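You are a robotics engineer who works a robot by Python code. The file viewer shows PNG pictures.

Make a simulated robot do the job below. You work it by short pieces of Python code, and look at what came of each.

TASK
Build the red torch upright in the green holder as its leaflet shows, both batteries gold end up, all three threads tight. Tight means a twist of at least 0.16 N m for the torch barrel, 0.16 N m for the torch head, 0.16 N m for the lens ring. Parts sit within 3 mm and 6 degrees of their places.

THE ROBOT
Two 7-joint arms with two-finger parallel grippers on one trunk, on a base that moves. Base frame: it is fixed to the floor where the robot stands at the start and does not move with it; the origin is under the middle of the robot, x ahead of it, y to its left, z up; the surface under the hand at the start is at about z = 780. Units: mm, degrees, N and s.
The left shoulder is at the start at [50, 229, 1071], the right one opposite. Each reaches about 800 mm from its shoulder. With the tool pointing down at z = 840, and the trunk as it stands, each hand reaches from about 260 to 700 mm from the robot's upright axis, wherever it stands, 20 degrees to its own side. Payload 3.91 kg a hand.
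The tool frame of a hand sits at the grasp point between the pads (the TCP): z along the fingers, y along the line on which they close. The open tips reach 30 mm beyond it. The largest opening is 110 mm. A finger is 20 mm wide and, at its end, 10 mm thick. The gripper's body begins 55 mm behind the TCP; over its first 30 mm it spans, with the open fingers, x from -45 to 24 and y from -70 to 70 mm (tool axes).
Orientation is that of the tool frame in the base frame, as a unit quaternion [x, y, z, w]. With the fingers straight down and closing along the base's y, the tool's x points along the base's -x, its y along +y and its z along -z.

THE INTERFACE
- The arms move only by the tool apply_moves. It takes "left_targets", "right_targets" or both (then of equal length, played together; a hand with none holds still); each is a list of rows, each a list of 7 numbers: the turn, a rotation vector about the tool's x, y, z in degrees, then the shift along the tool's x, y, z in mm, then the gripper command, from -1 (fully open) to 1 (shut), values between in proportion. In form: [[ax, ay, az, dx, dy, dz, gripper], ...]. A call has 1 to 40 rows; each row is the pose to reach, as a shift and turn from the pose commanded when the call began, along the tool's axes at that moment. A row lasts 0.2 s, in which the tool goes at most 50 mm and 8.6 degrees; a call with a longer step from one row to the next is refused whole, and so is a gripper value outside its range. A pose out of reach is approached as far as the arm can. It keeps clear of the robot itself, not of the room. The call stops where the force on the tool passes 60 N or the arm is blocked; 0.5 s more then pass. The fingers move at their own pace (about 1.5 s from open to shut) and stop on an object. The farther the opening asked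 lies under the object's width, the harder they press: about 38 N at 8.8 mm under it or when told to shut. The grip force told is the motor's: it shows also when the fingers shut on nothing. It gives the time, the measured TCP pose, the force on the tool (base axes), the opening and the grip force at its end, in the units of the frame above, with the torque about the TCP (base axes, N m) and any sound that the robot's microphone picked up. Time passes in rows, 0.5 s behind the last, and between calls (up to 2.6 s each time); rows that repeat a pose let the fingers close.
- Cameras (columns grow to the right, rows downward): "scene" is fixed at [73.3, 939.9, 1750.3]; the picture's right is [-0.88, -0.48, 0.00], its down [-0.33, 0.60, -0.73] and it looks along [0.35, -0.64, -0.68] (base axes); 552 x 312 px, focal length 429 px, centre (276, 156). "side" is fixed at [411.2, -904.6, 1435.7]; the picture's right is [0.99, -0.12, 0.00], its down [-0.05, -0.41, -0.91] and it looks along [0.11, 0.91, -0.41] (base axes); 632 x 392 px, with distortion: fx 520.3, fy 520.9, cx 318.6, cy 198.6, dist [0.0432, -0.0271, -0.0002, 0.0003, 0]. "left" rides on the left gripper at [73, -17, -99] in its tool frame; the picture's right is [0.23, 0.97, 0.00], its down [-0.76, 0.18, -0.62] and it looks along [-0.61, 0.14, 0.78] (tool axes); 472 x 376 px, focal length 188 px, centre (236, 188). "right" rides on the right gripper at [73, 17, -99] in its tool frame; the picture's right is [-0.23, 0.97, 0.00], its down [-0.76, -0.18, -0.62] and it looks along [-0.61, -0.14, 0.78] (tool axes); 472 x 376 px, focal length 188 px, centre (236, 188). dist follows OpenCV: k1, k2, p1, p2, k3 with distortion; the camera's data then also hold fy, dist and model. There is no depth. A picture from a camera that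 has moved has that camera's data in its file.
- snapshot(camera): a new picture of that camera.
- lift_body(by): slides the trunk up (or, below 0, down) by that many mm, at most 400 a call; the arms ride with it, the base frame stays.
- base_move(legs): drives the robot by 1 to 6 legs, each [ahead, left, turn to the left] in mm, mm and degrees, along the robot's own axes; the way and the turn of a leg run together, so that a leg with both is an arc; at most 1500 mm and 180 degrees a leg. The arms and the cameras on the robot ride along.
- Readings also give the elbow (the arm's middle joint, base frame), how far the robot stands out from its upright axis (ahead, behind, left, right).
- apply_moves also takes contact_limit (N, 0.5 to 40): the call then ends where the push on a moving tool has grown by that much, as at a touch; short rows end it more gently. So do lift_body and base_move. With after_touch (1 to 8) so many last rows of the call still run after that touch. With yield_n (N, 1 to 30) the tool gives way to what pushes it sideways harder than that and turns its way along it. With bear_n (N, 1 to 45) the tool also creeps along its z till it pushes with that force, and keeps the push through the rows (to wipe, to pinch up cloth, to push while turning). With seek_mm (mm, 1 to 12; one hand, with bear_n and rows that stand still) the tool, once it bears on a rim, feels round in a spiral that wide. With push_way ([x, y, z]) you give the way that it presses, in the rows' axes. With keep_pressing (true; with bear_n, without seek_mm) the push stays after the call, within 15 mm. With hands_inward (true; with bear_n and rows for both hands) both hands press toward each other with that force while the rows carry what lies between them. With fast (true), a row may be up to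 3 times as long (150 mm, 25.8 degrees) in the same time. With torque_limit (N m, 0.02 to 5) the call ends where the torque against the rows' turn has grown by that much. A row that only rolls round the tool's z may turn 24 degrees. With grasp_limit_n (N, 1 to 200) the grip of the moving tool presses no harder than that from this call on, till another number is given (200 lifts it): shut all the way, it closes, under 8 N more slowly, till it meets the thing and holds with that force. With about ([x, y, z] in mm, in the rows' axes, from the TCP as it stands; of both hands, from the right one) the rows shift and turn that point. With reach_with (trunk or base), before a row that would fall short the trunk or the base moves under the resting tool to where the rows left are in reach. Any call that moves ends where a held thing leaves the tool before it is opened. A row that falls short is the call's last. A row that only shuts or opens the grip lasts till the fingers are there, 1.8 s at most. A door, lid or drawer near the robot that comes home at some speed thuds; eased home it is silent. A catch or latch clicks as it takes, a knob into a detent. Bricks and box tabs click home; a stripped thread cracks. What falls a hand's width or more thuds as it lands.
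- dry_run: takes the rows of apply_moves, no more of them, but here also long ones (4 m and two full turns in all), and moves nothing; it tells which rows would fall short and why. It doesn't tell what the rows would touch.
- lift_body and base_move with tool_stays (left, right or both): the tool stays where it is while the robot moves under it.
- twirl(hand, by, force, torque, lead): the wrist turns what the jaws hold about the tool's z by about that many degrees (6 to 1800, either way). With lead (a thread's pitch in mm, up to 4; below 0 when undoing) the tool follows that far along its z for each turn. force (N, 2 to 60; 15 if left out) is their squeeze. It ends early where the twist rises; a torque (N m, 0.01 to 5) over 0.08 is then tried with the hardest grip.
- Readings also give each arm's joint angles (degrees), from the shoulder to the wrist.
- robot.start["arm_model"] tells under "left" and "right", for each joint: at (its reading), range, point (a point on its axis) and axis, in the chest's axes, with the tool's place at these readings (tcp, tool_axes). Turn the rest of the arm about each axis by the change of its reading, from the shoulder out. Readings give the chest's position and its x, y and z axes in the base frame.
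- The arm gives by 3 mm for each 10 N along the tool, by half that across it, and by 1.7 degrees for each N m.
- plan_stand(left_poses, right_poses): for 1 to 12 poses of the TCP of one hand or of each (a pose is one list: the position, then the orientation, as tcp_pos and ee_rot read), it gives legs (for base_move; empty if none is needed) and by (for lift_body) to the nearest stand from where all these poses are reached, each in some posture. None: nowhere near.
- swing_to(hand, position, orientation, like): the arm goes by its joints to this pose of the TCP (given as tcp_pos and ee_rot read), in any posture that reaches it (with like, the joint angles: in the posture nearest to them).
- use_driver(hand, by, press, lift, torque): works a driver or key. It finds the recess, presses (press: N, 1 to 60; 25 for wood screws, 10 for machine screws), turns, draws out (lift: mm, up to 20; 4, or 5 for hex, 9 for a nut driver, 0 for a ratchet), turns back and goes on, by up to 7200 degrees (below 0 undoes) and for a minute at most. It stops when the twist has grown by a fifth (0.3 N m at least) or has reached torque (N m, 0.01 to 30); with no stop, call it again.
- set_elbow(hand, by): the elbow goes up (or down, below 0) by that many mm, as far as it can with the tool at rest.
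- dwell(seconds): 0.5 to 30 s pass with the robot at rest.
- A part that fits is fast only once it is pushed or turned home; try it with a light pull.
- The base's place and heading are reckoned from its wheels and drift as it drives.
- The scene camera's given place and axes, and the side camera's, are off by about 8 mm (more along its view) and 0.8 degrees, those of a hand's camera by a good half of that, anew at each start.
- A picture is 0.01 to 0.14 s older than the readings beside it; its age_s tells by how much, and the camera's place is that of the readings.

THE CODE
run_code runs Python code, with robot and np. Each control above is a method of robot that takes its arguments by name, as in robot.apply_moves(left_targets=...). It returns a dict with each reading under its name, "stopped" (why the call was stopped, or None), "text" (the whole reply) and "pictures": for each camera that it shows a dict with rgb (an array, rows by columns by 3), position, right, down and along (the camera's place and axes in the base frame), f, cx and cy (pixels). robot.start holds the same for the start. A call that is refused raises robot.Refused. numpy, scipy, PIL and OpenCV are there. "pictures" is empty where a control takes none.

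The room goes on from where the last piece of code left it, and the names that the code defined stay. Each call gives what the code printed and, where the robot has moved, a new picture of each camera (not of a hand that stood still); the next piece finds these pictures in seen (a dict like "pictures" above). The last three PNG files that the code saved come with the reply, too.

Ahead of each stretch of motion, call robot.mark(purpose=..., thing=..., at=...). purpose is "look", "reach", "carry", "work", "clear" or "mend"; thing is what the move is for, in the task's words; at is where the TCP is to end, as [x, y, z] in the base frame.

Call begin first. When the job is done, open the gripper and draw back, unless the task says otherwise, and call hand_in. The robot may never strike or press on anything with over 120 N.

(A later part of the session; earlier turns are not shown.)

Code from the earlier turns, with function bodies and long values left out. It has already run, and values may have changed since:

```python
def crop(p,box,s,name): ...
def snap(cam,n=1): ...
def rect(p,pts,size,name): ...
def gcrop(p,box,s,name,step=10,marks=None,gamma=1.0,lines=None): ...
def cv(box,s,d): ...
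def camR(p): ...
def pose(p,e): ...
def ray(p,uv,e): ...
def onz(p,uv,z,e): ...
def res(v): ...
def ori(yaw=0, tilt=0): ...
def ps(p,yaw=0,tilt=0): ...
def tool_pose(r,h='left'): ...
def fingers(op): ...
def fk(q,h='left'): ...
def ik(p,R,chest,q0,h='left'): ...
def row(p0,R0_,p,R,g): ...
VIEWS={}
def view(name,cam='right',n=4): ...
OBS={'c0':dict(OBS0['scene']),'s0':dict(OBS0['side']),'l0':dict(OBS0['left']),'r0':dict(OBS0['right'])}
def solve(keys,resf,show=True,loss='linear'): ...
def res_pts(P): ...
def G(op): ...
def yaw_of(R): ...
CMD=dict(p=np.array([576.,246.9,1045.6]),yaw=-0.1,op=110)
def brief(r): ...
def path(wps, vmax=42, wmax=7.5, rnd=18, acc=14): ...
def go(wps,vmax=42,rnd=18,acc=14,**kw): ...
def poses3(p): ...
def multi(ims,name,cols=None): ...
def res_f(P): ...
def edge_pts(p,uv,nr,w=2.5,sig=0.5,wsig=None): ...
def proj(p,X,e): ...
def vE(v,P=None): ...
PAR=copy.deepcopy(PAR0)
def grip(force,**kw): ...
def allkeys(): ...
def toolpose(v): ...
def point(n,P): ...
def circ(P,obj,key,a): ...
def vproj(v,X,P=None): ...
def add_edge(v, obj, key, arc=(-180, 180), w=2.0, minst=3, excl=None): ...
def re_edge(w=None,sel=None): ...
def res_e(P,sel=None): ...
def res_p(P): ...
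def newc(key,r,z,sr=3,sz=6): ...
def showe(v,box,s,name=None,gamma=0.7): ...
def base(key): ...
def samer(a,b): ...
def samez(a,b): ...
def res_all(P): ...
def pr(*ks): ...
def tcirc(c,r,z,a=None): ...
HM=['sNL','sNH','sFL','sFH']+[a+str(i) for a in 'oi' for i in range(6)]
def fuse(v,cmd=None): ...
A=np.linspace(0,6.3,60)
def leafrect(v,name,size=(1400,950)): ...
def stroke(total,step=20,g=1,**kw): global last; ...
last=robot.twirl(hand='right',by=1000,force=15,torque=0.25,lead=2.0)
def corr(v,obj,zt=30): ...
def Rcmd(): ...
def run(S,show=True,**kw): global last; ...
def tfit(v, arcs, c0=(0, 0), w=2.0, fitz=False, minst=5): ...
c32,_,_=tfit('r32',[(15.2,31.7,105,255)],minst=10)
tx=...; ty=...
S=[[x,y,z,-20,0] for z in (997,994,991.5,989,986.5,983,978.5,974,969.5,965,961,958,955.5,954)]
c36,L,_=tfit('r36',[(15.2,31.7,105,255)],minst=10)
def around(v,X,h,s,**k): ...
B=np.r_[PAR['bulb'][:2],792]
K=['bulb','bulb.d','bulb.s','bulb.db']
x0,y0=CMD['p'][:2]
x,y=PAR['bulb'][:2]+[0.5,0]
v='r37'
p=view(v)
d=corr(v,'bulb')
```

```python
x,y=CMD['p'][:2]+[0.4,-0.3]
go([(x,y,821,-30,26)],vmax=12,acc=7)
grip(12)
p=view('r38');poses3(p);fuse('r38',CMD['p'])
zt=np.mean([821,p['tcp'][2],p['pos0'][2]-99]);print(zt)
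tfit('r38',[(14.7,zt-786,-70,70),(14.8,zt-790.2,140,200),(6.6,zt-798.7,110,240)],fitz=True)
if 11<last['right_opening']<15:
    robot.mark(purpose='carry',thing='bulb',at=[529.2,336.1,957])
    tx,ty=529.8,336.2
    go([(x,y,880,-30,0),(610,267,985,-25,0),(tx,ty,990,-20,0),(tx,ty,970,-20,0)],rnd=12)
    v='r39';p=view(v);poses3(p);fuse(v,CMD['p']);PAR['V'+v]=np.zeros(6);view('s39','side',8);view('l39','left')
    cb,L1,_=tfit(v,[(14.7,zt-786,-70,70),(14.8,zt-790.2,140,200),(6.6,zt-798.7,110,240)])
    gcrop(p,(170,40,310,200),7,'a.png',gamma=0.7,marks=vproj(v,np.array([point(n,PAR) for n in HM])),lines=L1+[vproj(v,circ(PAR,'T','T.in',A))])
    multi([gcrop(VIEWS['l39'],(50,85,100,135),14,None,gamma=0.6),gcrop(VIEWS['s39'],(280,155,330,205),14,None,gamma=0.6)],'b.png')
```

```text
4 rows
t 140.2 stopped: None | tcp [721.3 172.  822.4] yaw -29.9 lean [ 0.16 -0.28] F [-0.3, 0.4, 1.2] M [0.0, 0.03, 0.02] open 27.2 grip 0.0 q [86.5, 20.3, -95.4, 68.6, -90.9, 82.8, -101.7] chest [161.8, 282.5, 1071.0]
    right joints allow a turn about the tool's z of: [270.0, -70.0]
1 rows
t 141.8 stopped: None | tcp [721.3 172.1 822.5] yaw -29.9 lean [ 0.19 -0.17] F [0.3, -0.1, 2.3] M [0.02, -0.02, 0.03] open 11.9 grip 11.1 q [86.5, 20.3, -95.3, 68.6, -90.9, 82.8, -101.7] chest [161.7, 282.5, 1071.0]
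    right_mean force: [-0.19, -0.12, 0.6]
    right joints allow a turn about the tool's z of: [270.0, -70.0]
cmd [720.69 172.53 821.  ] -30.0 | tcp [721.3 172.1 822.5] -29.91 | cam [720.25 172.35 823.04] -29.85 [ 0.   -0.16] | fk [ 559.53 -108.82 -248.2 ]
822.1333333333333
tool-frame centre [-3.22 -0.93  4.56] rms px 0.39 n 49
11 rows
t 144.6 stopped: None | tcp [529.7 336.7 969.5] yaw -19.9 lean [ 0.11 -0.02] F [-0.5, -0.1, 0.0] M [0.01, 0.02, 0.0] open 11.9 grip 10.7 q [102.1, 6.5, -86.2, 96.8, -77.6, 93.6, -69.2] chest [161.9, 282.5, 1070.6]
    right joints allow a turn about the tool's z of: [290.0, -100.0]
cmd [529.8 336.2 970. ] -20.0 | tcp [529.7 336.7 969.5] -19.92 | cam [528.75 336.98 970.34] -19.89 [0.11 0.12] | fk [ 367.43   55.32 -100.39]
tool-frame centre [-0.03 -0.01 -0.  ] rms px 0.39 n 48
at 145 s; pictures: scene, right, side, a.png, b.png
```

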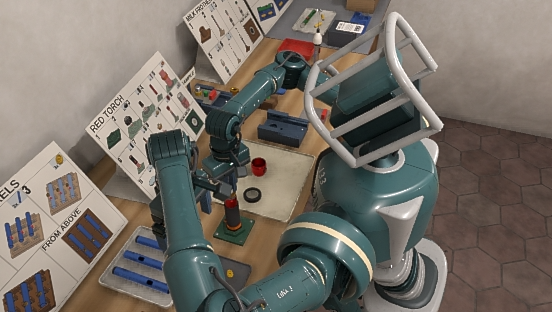

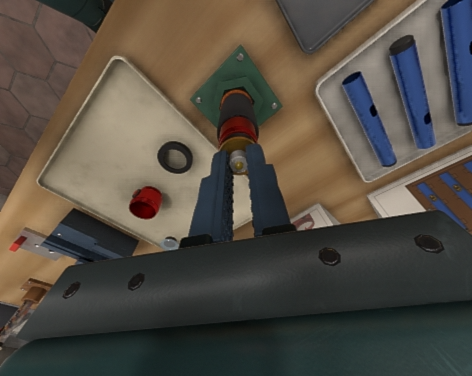

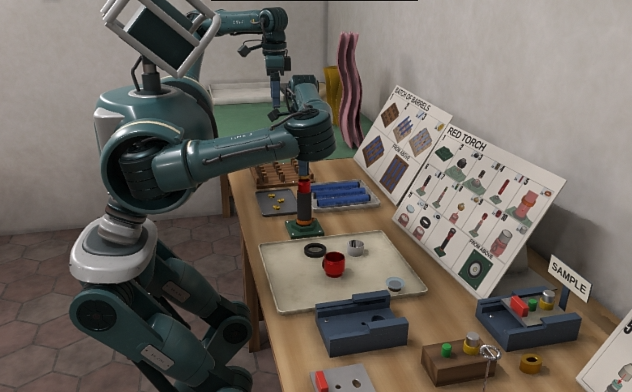

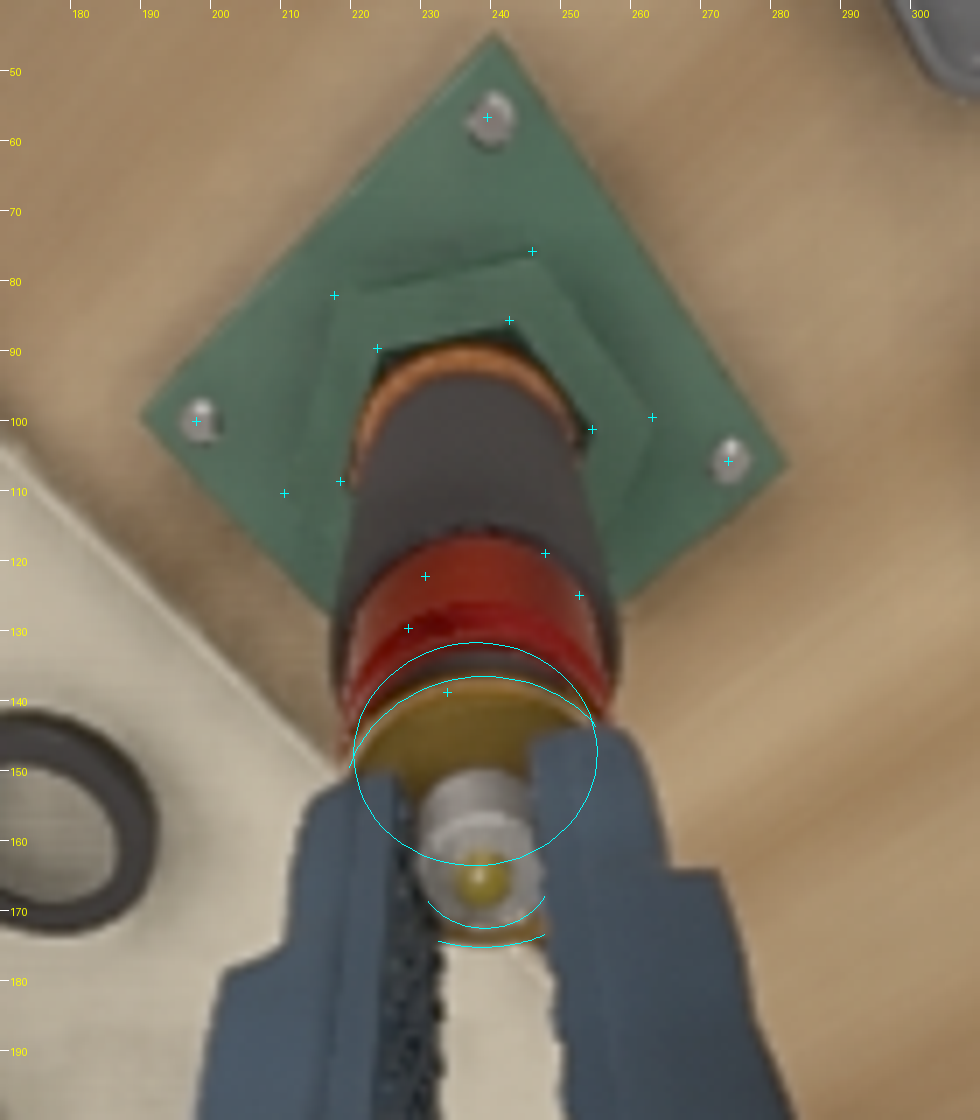

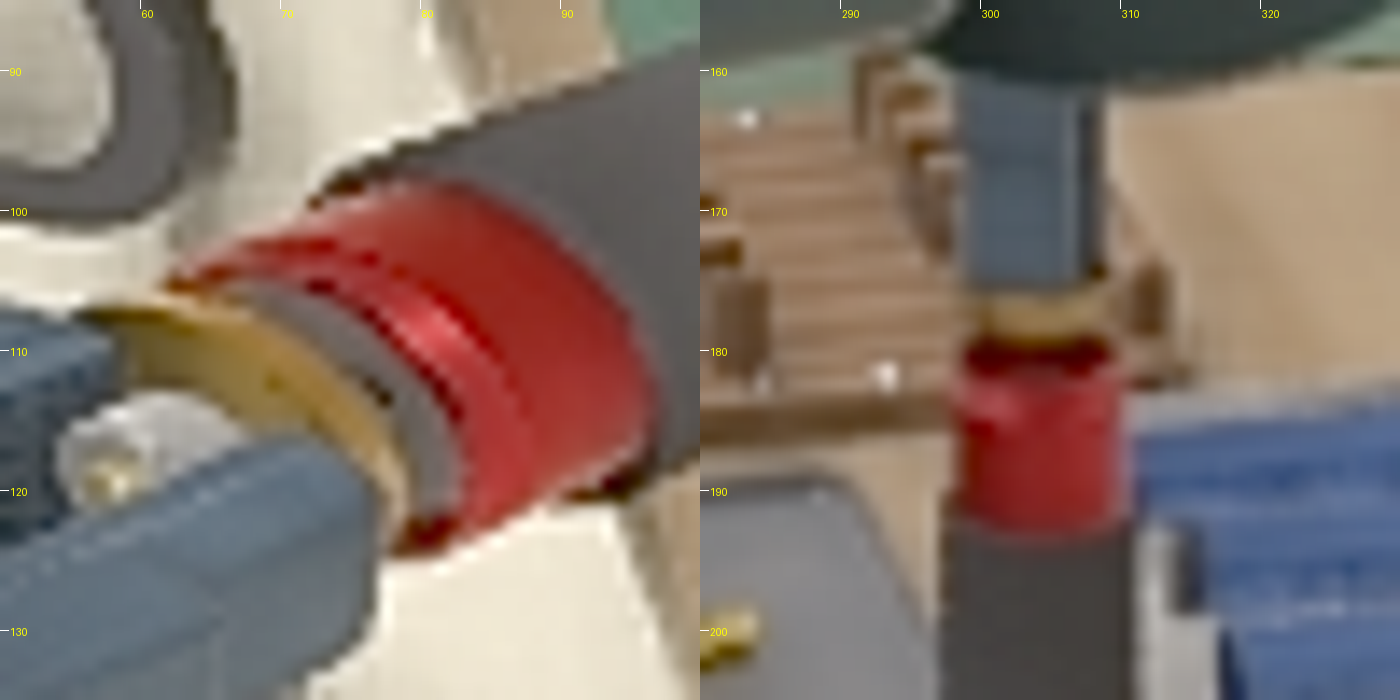

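```python
v='r39'
OBS[v]=cv((170,40),7,dict(sNL=(199,422),sNH=(492,120),sFH=(731,462)))
add_edge(v,'head','head.t',(110,250),minst=10);add_edge(v,'T','T.in',(-40,40),w=1.5)
s=solve(['V'+v],res_all,2,'soft_l1')
d=corr(v,'T',42)
cT,_,_=tfit(v,[(13.66,970.2-922.5,-45,45)],w=1.5)
x,y=CMD['p'][:2]+np.clip(d,-1,1)*0.7;print(x,y)
S=[[x,y,z,-20,0] for z in (967,964.5,962.5,961,960,959,958,957,956,955)]
run(S,contact_limit=3)
p=view('r40');poses3(p);fuse('r40');view('s40','side',8);view('l40','left')
gcrop(p,(190,100,290,200),9,'a.png',gamma=0.7)
multi([gcrop(VIEWS['l40'],(50,85,100,135),14,None,gamma=0.6),gcrop(VIEWS['s40'],(280,155,330,205),14,None,gamma=0.6)],'b.png')
```

```text
chi2 933.8 n 1783
Vr39 [-0.32  0.14 -0.4  -0.   -0.07 -0.05] +- [0.33 0.25 0.34 0.06 0.07 0.08]
tool [529.06 336.32 970.34] lean [0.07 0.04] corr [ 0.07 -0.23]
tool-frame centre [-0.02  0.67  0.  ] rms px 0.29 n 15
529.8480918148935 336.0373591056385
10 rows
t 146.7 stopped: None | tcp [530.6 336.9 957.3] yaw -19.9 lean [ 0.23 -0.04] F [0.1, -1.6, 2.2] M [-0.05, -0.01, 0.02] open 11.9 grip 10.7 q [101.7, 6.7, -88.2, 97.4, -78.3, 91.6, -69.1] chest [161.8, 282.5, 1071.2]
    right joints allow a turn about the tool's z of: [290.0, -100.0]
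cmd [529.85 336.04 955.  ] -20.0 | tcp [530.6 336.9 957.3] -19.92 | cam [529.29 337.12 956.4 ] -19.90 [0.02 0.03] | fk [ 368.47   54.85 -113.97]
at 147 s; pictures: scene, right, side, a.png, b.png
```

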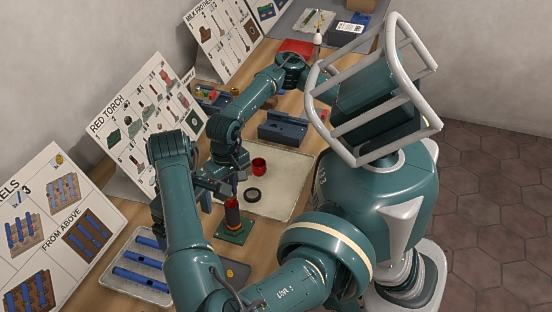

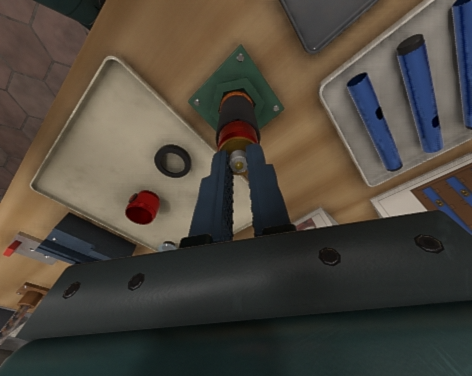

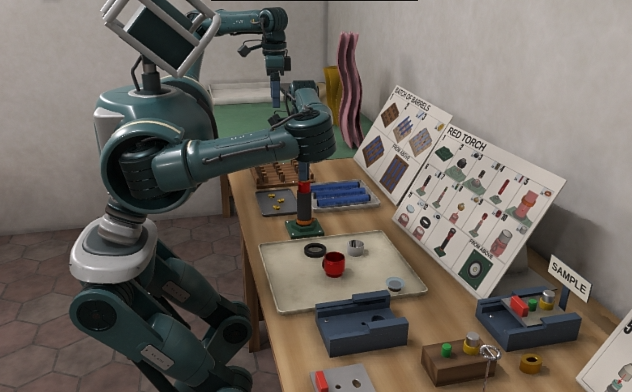

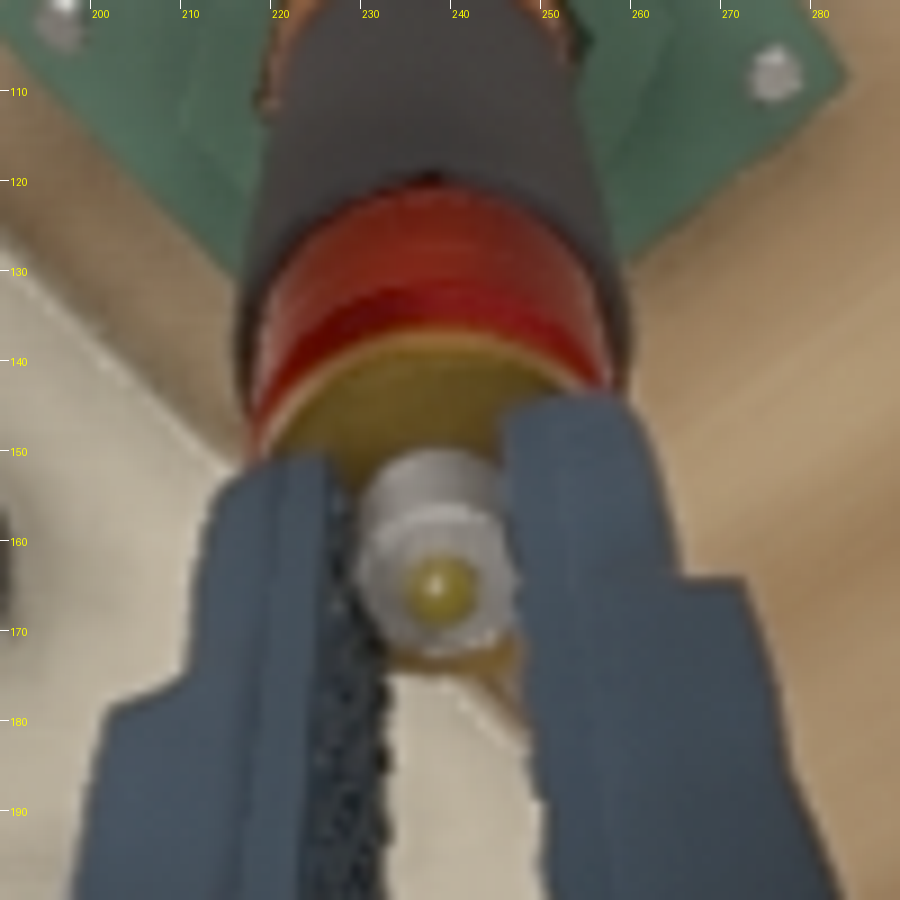

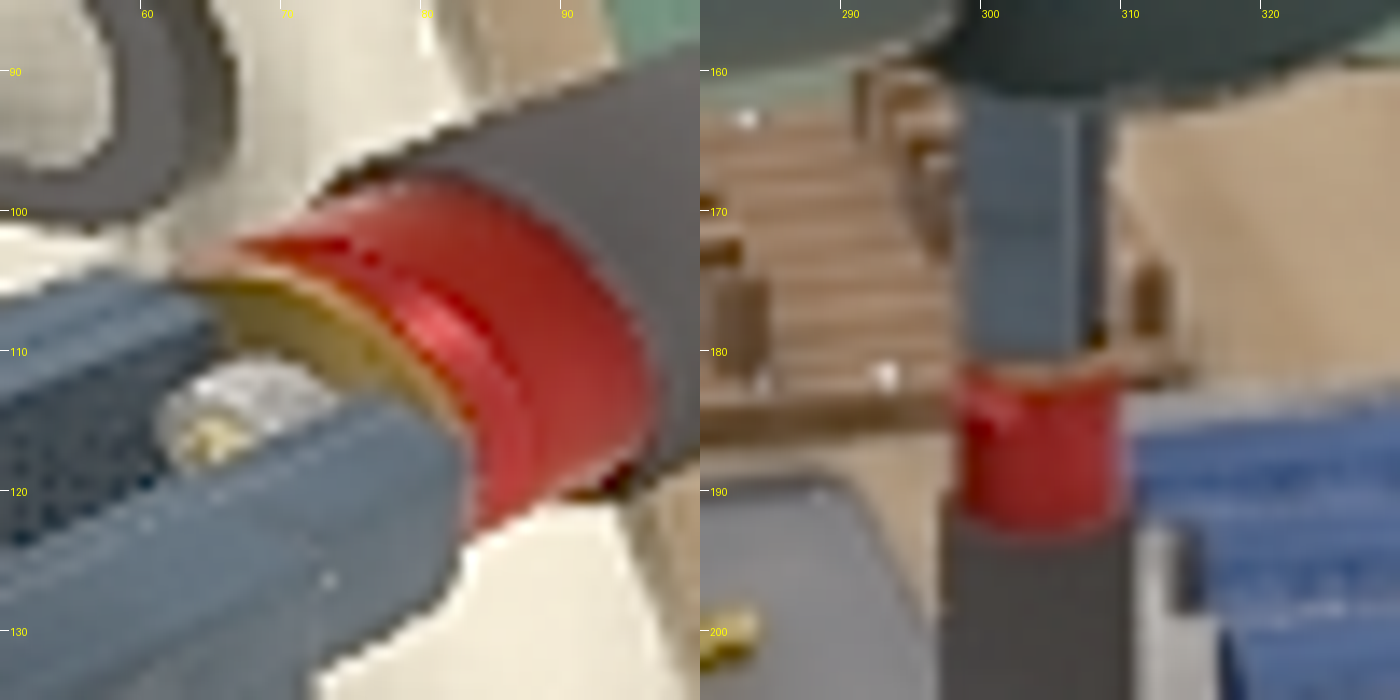

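```python
robot.mark(purpose='clear',thing='bulb',at=[x,y,975])
run([[x,y,956,-20,26]])
p=view('r41');fuse('r41');view('s41','side',8);view('l41','left')
multi([gcrop(p,(190,100,290,200),7,None,gamma=0.7),gcrop(VIEWS['l41'],(50,85,100,135),14,None,gamma=0.6)],'b.png')
hc=PAR['head'][:2]
def ring(c,r,z,a=A): return np.stack([c[0]+r*np.cos(a),c[1]+r*np.sin(a),z+0*a],1)
B=np.r_[hc,808]
def near(v,c,r,z,h=90):
    d=VIEWS[v]['position'][:2]-c[:2];a0=np.arctan2(d[1],d[0]);return vproj(v,ring(c,r,z,a0+np.radians(np.linspace(-h,h,40))))
multi([around(v,B,h,700/(2*h),gamma=0.7,lines=[near(v,hc,23.5,819.5),near(v,hc,23.5,793),near(v,hc,22.2,826.7),near(v,hc,18.5,783.2)]) for v,h in(('r33',42),('r24',30),('r3',62),('s0',18))],'a.png',2)
for v,h in(('r33',42),('r24',30),('r3',62),('s0',18)): print(vproj(v,np.array([B]))[0].round()-h)
```

```text
1 rows
t 147.3 stopped: None | tcp [530.4 337.1 957.1] yaw -19.9 lean [ 0.23 -0.04] F [0.7, 0.7, 2.8] M [0.0, 0.0, 0.0] open 25.7 grip 0.1 q [101.7, 6.6, -88.2, 97.5, -78.3, 91.6, -69.1] chest [161.8, 282.5, 1071.2]
    right joints allow a turn about the tool's z of: [290.0, -100.0]
[317. 135.]
[209. 183.]
[ 49. 118.]
[316. 245.]
at 147 s; pictures: scene, right, side, b.png, a.png
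```

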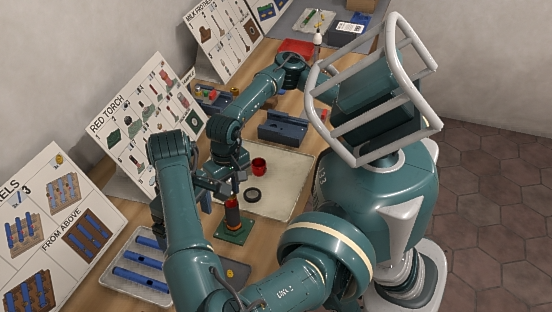

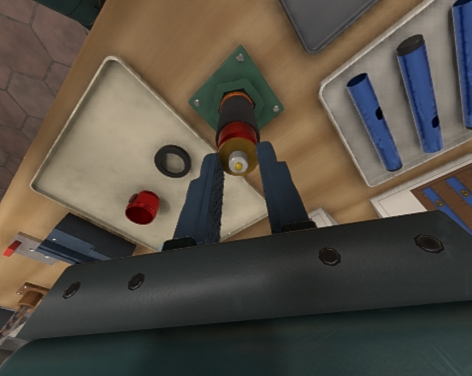

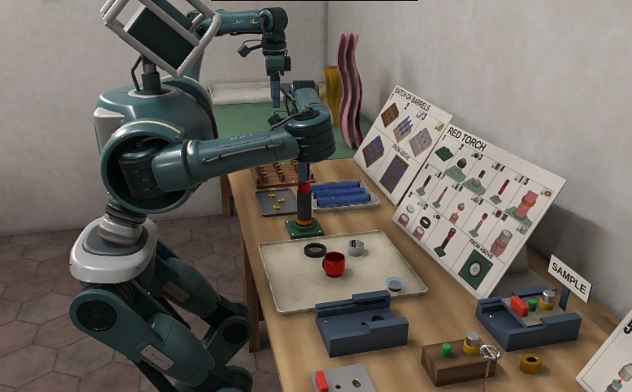

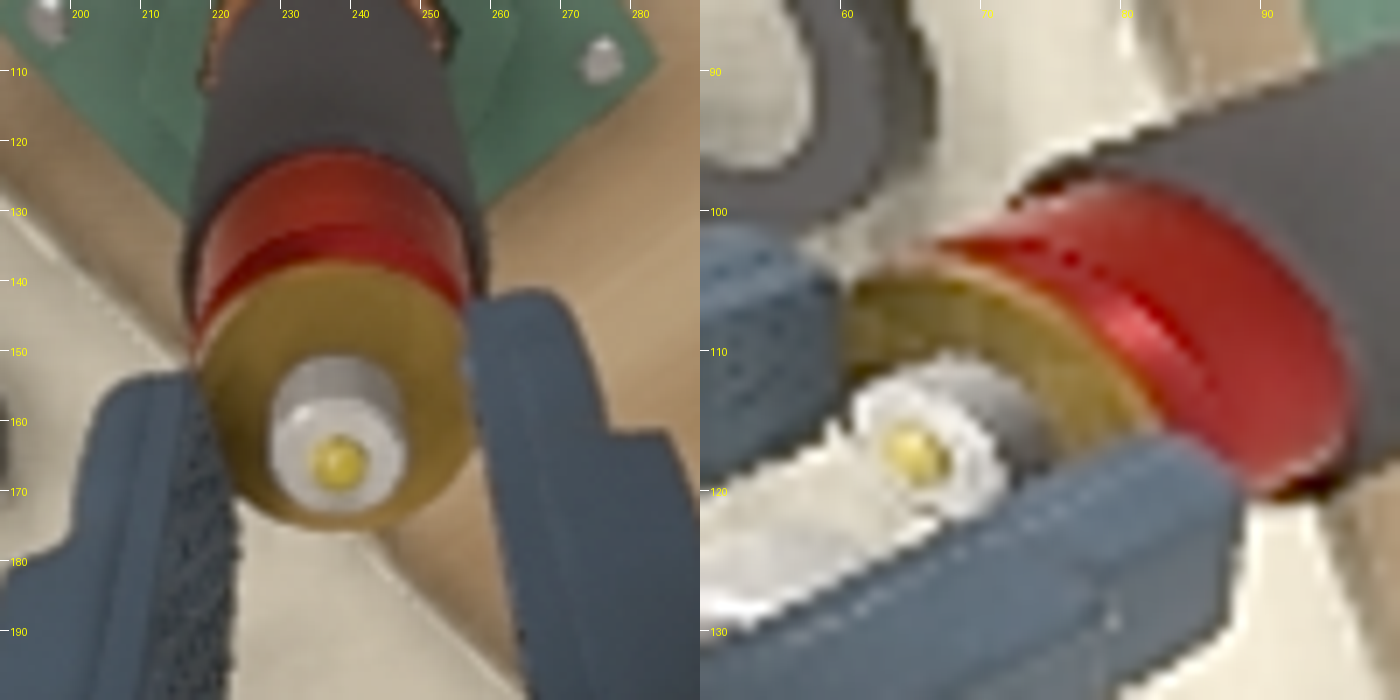

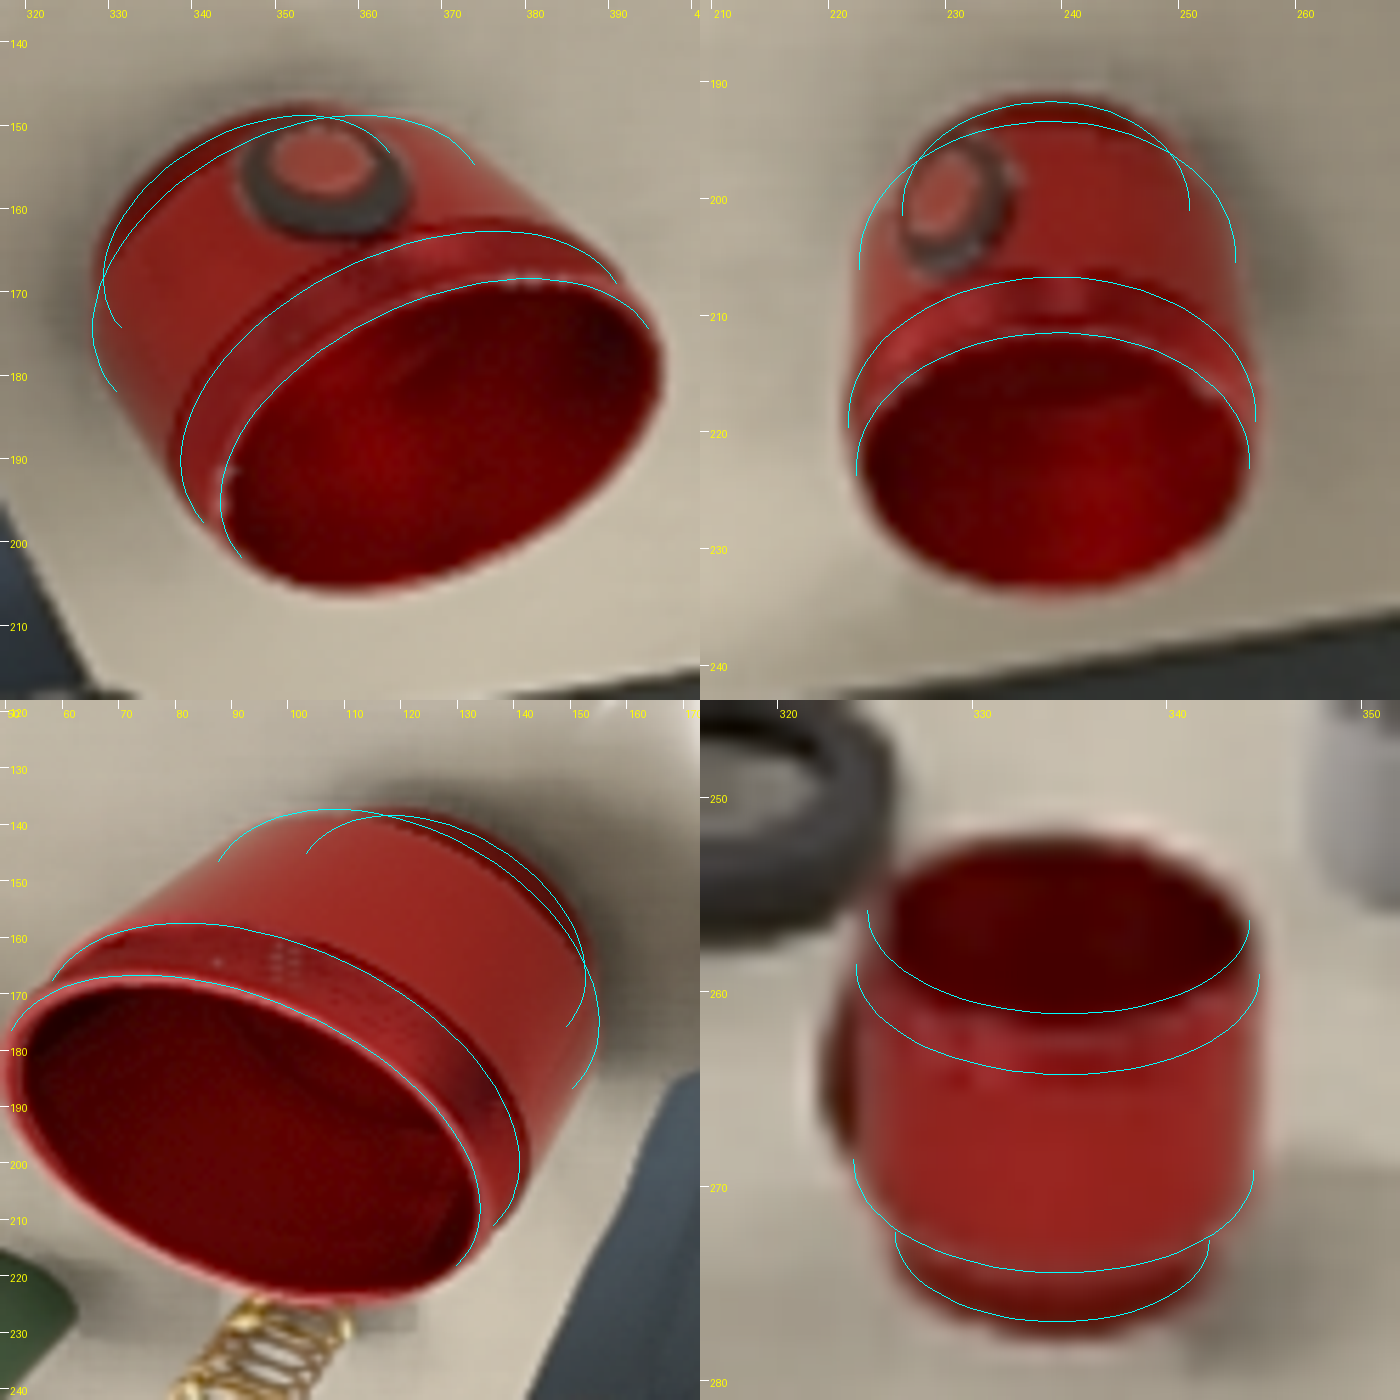

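```python
def tri(obs):
    M=np.zeros((3,3));b=np.zeros(3)
    for v,uv in obs:
        t,d=ray(VIEWS[v],uv,vE(v));Q=np.eye(3)-np.outer(d,d);M+=Q;b+=Q@t
    return np.linalg.solve(M,b)
bt=tri([('r33',(355.4,154.4)),('r24',(230,199.7))]);db=bt[:2]-hc;ba=np.degrees(np.arctan2(db[1],db[0]))%360;print(bt,np.hypot(*db),ba)
yw=float(np.clip(ba-180,0,20))
x0,y0=CMD['p'][:2];x,y=hc+[0.5,0]
robot.mark(purpose='reach',thing='torch head',at=[x,y,831])
go([(x0,y0,992,-20,34),(550,235,975,(yw-20)/2,60),(x,y,905,yw,66),(x,y,870,yw,66)],rnd=12)
v='r42';p=view(v);poses3(p);fuse(v,CMD['p']);PAR['V'+v]=np.zeros(6);view('l42','left')
newc('head.b',19.2,783.2);base('head.b');newc('head.lo',23.7,793)
for vv in('r33','r3'): add_edge(vv,'head','head.b',(-45,45),w=2,minst=8)
add_edge('r33','head','head.t',(110,250),minst=10)
add_edge(v,'head','head.t',(110,250),minst=10);add_edge(v,'head','head.lo',(30,75),minst=8);add_edge('r2','head','head.lo',(-75,75),minst=8);add_edge('r19','head','head.lo',(-55,55),minst=8)
K=['head','head.t','head.b','head.lo','V'+v,'Vr33']
solve(K,res_all,2,'soft_l1')
d=corr(v,'head')
multi([showe(v,(190,100,290,200),7),gcrop(VIEWS['l42'],(50,85,100,135),14,None,gamma=0.6)],'a.png')
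```

```text
[549.42 112.87 806.88] 27.470305383468183 172.69714226470504
10 rows
t 149.7 stopped: None | tcp [576.1 109.6 870.2] yaw 0.0 lean [0.34 0.  ] F [0.5, -0.2, -0.5] M [0.01, 0.01, 0.0] open 65.4 grip 0.0 q [89.8, 46.5, -91.8, 113.6, -91.2, 88.2, -113.1] chest [161.8, 282.5, 1071.5]
    right joints allow a turn about the tool's z of: [280.0, -50.0]
cmd [577.17 109.38 870.  ] 0.0 | tcp [576.1 109.6 870.2] 0.00 | cam [575.24 108.86 869.62] -0.01 [0.26 0.04] | fk [ 413.94 -171.73 -200.81]
chi2 986.6 n 1917
head [576.59 109.4  824.33] +- [0.06 0.05 0.92]
head.t [ 22.28 826.37] +- [0.13 0.13]
head.b [ 19.91 783.25] +- [0.11 0.1 ]
head.lo [ 23.99 794.61] +- [0.1  0.37]
Vr42 [ 0.01 -0.41 -0.24  0.08 -0.01 -0.01] +- [0.29 0.31 0.39 0.11 0.1  0.12]
Vr33 [-0.32  0.14 -0.04  0.02 -0.08  0.04] +- [0.28 0.27 0.26 0.09 0.09 0.07]
tool [575.6  109.4  869.77] lean [0.18 0.04] corr [ 0.9  -0.02]
at 150 s; pictures: scene, right, side, a.png
```

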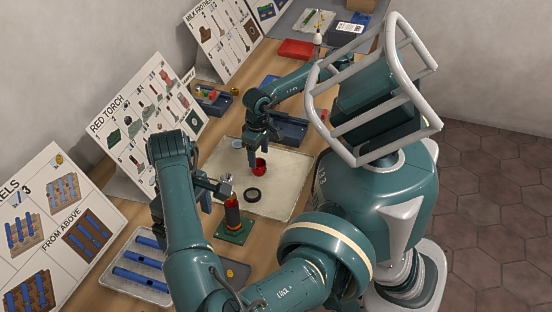

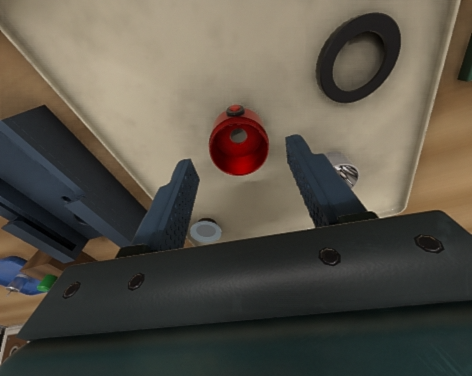

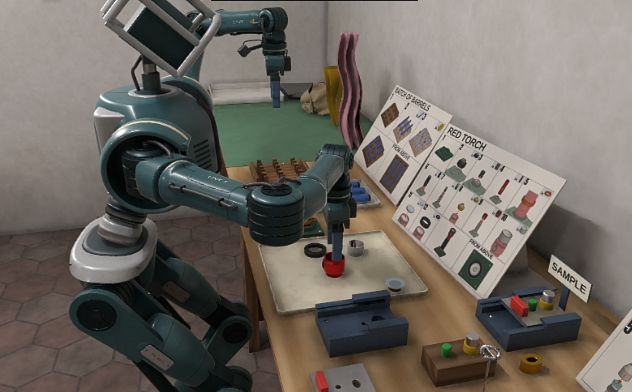

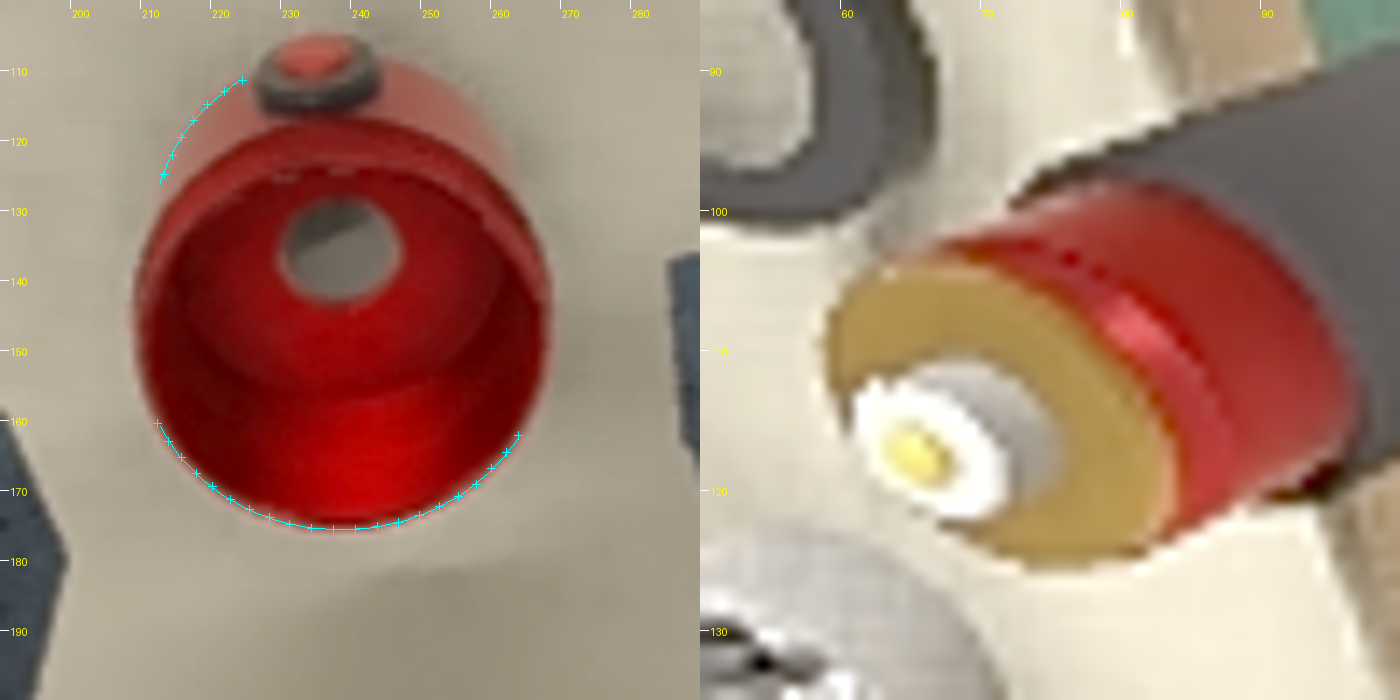

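```python
x,y=CMD['p'][:2]+d*0.7
go([(x,y,830.5,18,64)],vmax=36,acc=10)
grip(12)
p=view('r43');poses3(p);fuse('r43',CMD['p'])
zt=np.mean([830.5,p['tcp'][2],p['pos0'][2]-99]);print(zt)
HA=[(22.28,zt-826.4,125,225),(24,zt-794.6,-75,-25)]
ch,L,_=tfit('r43',HA)
ims=[gcrop(p,(190,110,290,220),7,None,gamma=0.7,lines=L)]
if 46<last['right_opening']<50 and abs(ch[0])<1.2:
    robot.mark(purpose='carry',thing='torch head',at=[529.2,336.1,967])
    tx,ty=529.7,336.1
    go([(x,y,900,18,0),(552,230,1010,45,0),(tx,ty,1012,66,0),(tx,ty,992,66,0)],rnd=12)
    v='r44';p=view(v);poses3(p);fuse(v,CMD['p']);PAR['V'+v]=np.zeros(6);view('s44','side',8);view('l44','left')
    ch,L1,_=tfit(v,HA)
    gcrop(p,(170,50,310,210),7,'a.png',gamma=0.7,marks=vproj(v,np.array([point(n,PAR) for n in HM])),lines=L1+[vproj(v,circ(PAR,'T','T.in',A))])
    ims.append(gcrop(VIEWS['l44'],(50,85,100,135),14,None,gamma=0.6))
multi(ims,'b.png')
```

```text
6 rows
t 151.2 stopped: None | tcp [578.5 109.5 830.7] yaw 17.8 lean [0.23 0.04] F [-0.5, 0.1, 0.2] M [-0.01, -0.01, 0.01] open 65.4 grip 0.0 q [85.6, 45.9, -94.3, 112.2, -95.8, 84.2, -131.4] chest [161.9, 282.5, 1071.5]
    right joints allow a turn about the tool's z of: [300.0, -40.0]
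1 rows
t 153.0 stopped: None | tcp [578.4 109.5 830.6] yaw 17.9 lean [0.11 0.02] F [0.5, 0.2, -0.1] M [0.03, -0.02, -0.01] open 48.3 grip 10.3 q [85.6, 45.9, -94.3, 112.2, -95.8, 84.1, -131.5] chest [161.9, 282.5, 1071.5]
    right_mean force: [0.17, 0.02, 0.05]
    right joints allow a turn about the tool's z of: [300.0, -40.0]
cmd [577.79 109.36 830.5 ] 18.0 | tcp [578.4 109.5 830.6] 17.95 | cam [577.63 109.96 830.24] 18.04 [0.26 0.01] | fk [ 416.15 -171.24 -241.13]
830.3333333333334
tool-frame centre [ 0.54  0.02 -0.  ] rms px 0.27 n 24
12 rows
t 155.8 stopped: None | tcp [530.1 337.  992.4] yaw 65.5 lean [ 0.12 -0.19] F [-0.7, -0.6, -0.9] M [-0.01, -0.02, 0.01] open 48.3 grip 10.3 q [101.9, 5.9, -82.3, 95.4, -77.5, 97.8, -154.6] chest [161.9, 282.5, 1071.3]
    right joints allow a turn about the tool's z of: [360.0, -10.0]
cmd [529.7 336.1 992. ] 66.0 | tcp [530.1 337.  992.4] 65.50 | cam [528.15 336.34 991.84] 65.63 [ 0.26 -0.26] | fk [367.49  55.35 -79.38]
tool-frame centre [ 0.64 -0.33 -0.  ] rms px 0.34 n 24
at 156 s; pictures: scene, right, side, a.png, b.png
```

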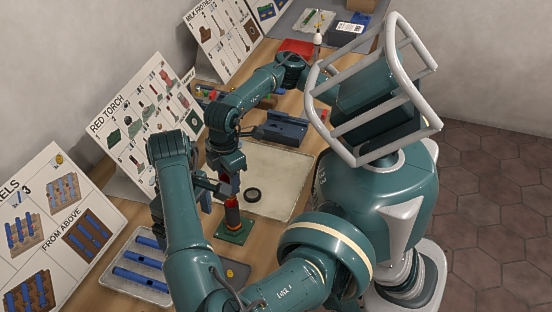

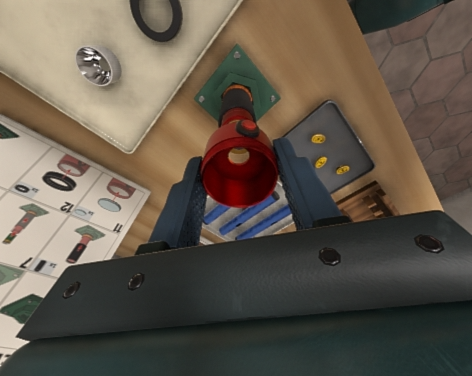

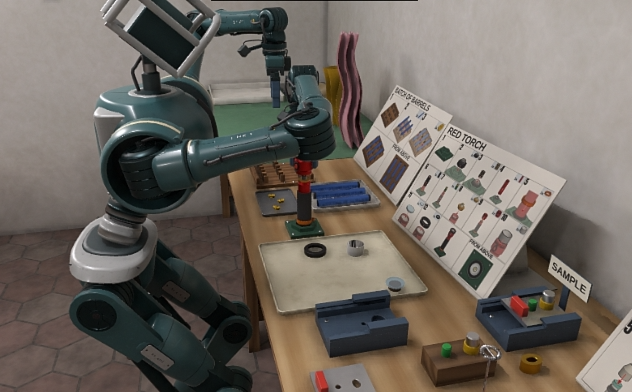

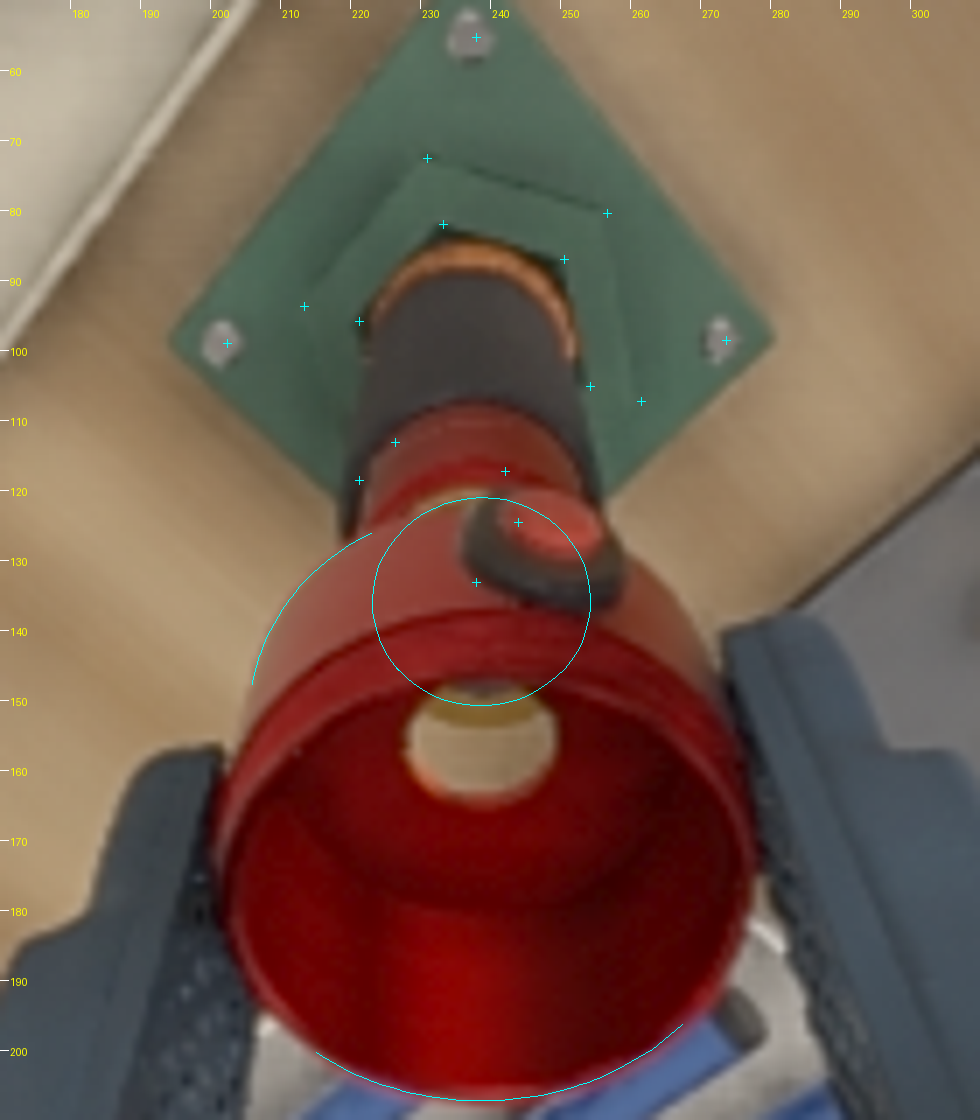

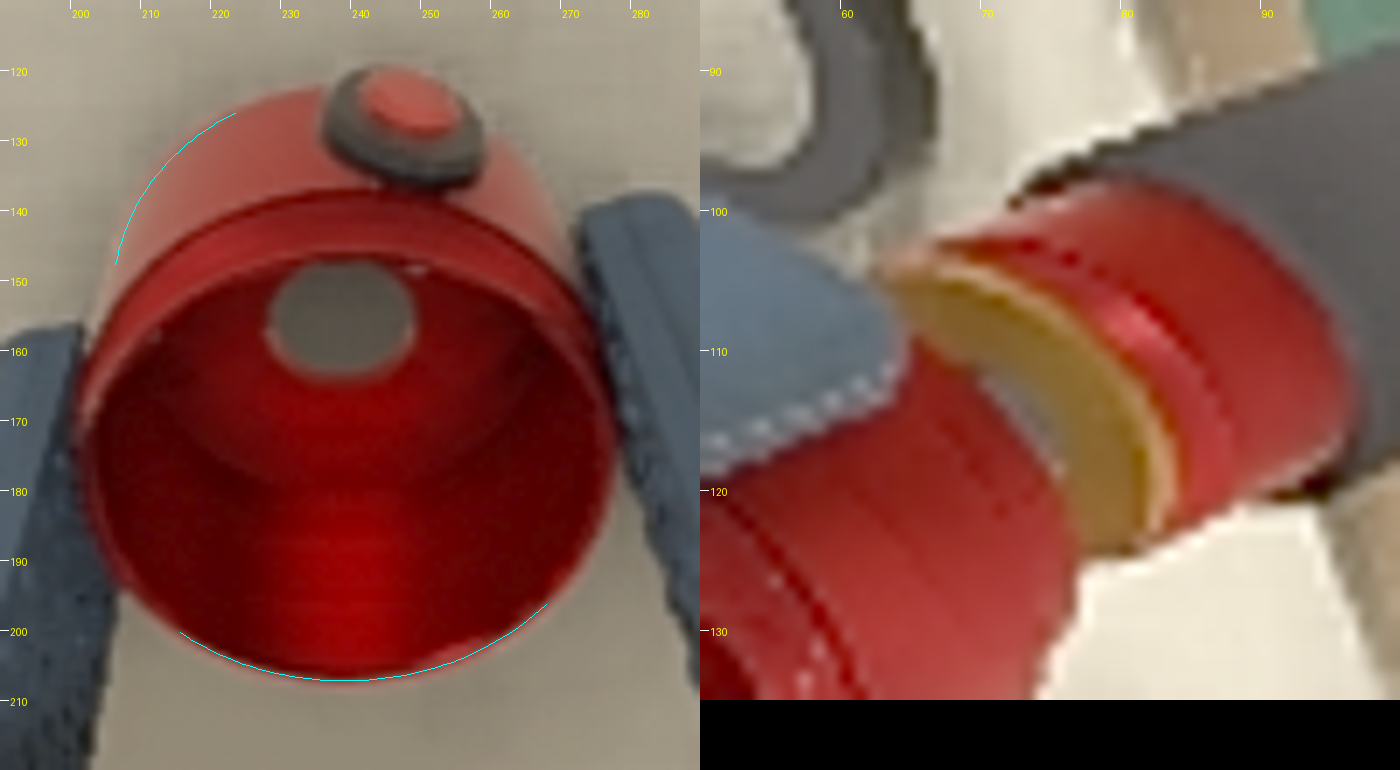

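```python
v='r44'
OBS[v]=cv((170,50),7,dict(sFL=(222,343),sNL=(470,35),sNH=(719,341)))
s=solve(['V'+v],res_all,2,'soft_l1')
d=corr(v,'T',55);t,R=toolpose(v)
cT,L,_=tfit(v,[(14.9,t[2]-924.8,160,200)],w=1.5)
cS,L,_=tfit(v,[(16,t[2]-893,-55,55)],w=1.5)
d=d-R.apply([0.35,0,0])[:2];print(d)
x,y=CMD['p'][:2]+np.clip(d,-1.2,1.2)*0.8;print(x,y)
S=[[x,y,z,66,0] for z in (988,983.5,979,976,973.5,972,970.5,969,967.5,966,964.5,963,961.5,960)]
run(S,contact_limit=4)
p=view('r45');poses3(p);fuse('r45');view('s45','side',8);view('l45','left')
gcrop(p,(170,50,310,210),7,'a.png',gamma=0.7)
multi([gcrop(VIEWS['l45'],(40,85,100,145),12,None,gamma=0.6),gcrop(VIEWS['s45'],(280,155,330,205),14,None,gamma=0.6)],'b.png')
```

```text
chi2 989.6 n 1929
Vr44 [ 0.42  0.06  0.02 -0.02  0.12  0.04] +- [0.45 0.42 0.46 0.08 0.1  0.11]
tool [528.85 336.94 992.12] lean [ 0.17 -0.17] corr [ 0.16 -0.67]
tool-frame centre [-0.75  0.62 -0.  ] rms px 0.05 n 6
tool-frame centre [ 0.3  -0.39 -0.  ] rms px 0.14 n 18
[ 0.3  -0.35]
529.9402153962677 335.8205764967822
14 rows
t 158.7 stopped: stopped in row 12 (right hand): the force on the tool changed by as much as was asked; the commanded pose now lies on the row's line, as far along as the tool got | tcp [530.  336.1 967.5] yaw 66.2 lean [ 0.22 -0.13] F [0.2, 0.7, 1.2] M [0.0, 0.02, 0.03] open 48.3 grip 10.1 q [99.5, 6.3, -84.2, 96.9, -79.9, 95.7, -154.6] chest [161.9, 282.5, 1071.3]
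    right joints allow a turn about the tool's z of: [360.0, -10.0]
    stopped in row 12 (right hand): the force on the tool changed by as much as was asked; the commanded pose now lies on the row's line, as far along as the tool got
!! CMD needs sync
cmd [529.94 335.82 960.  ] 66.0 | tcp [530.  336.1 967.5] 66.17 | cam [528.89 336.76 967.46] 66.15 [ 0.07 -0.19] | fk [ 367.64   55.08 -104.14]
at 159 s; pictures: scene, right, side, a.png, b.png
```

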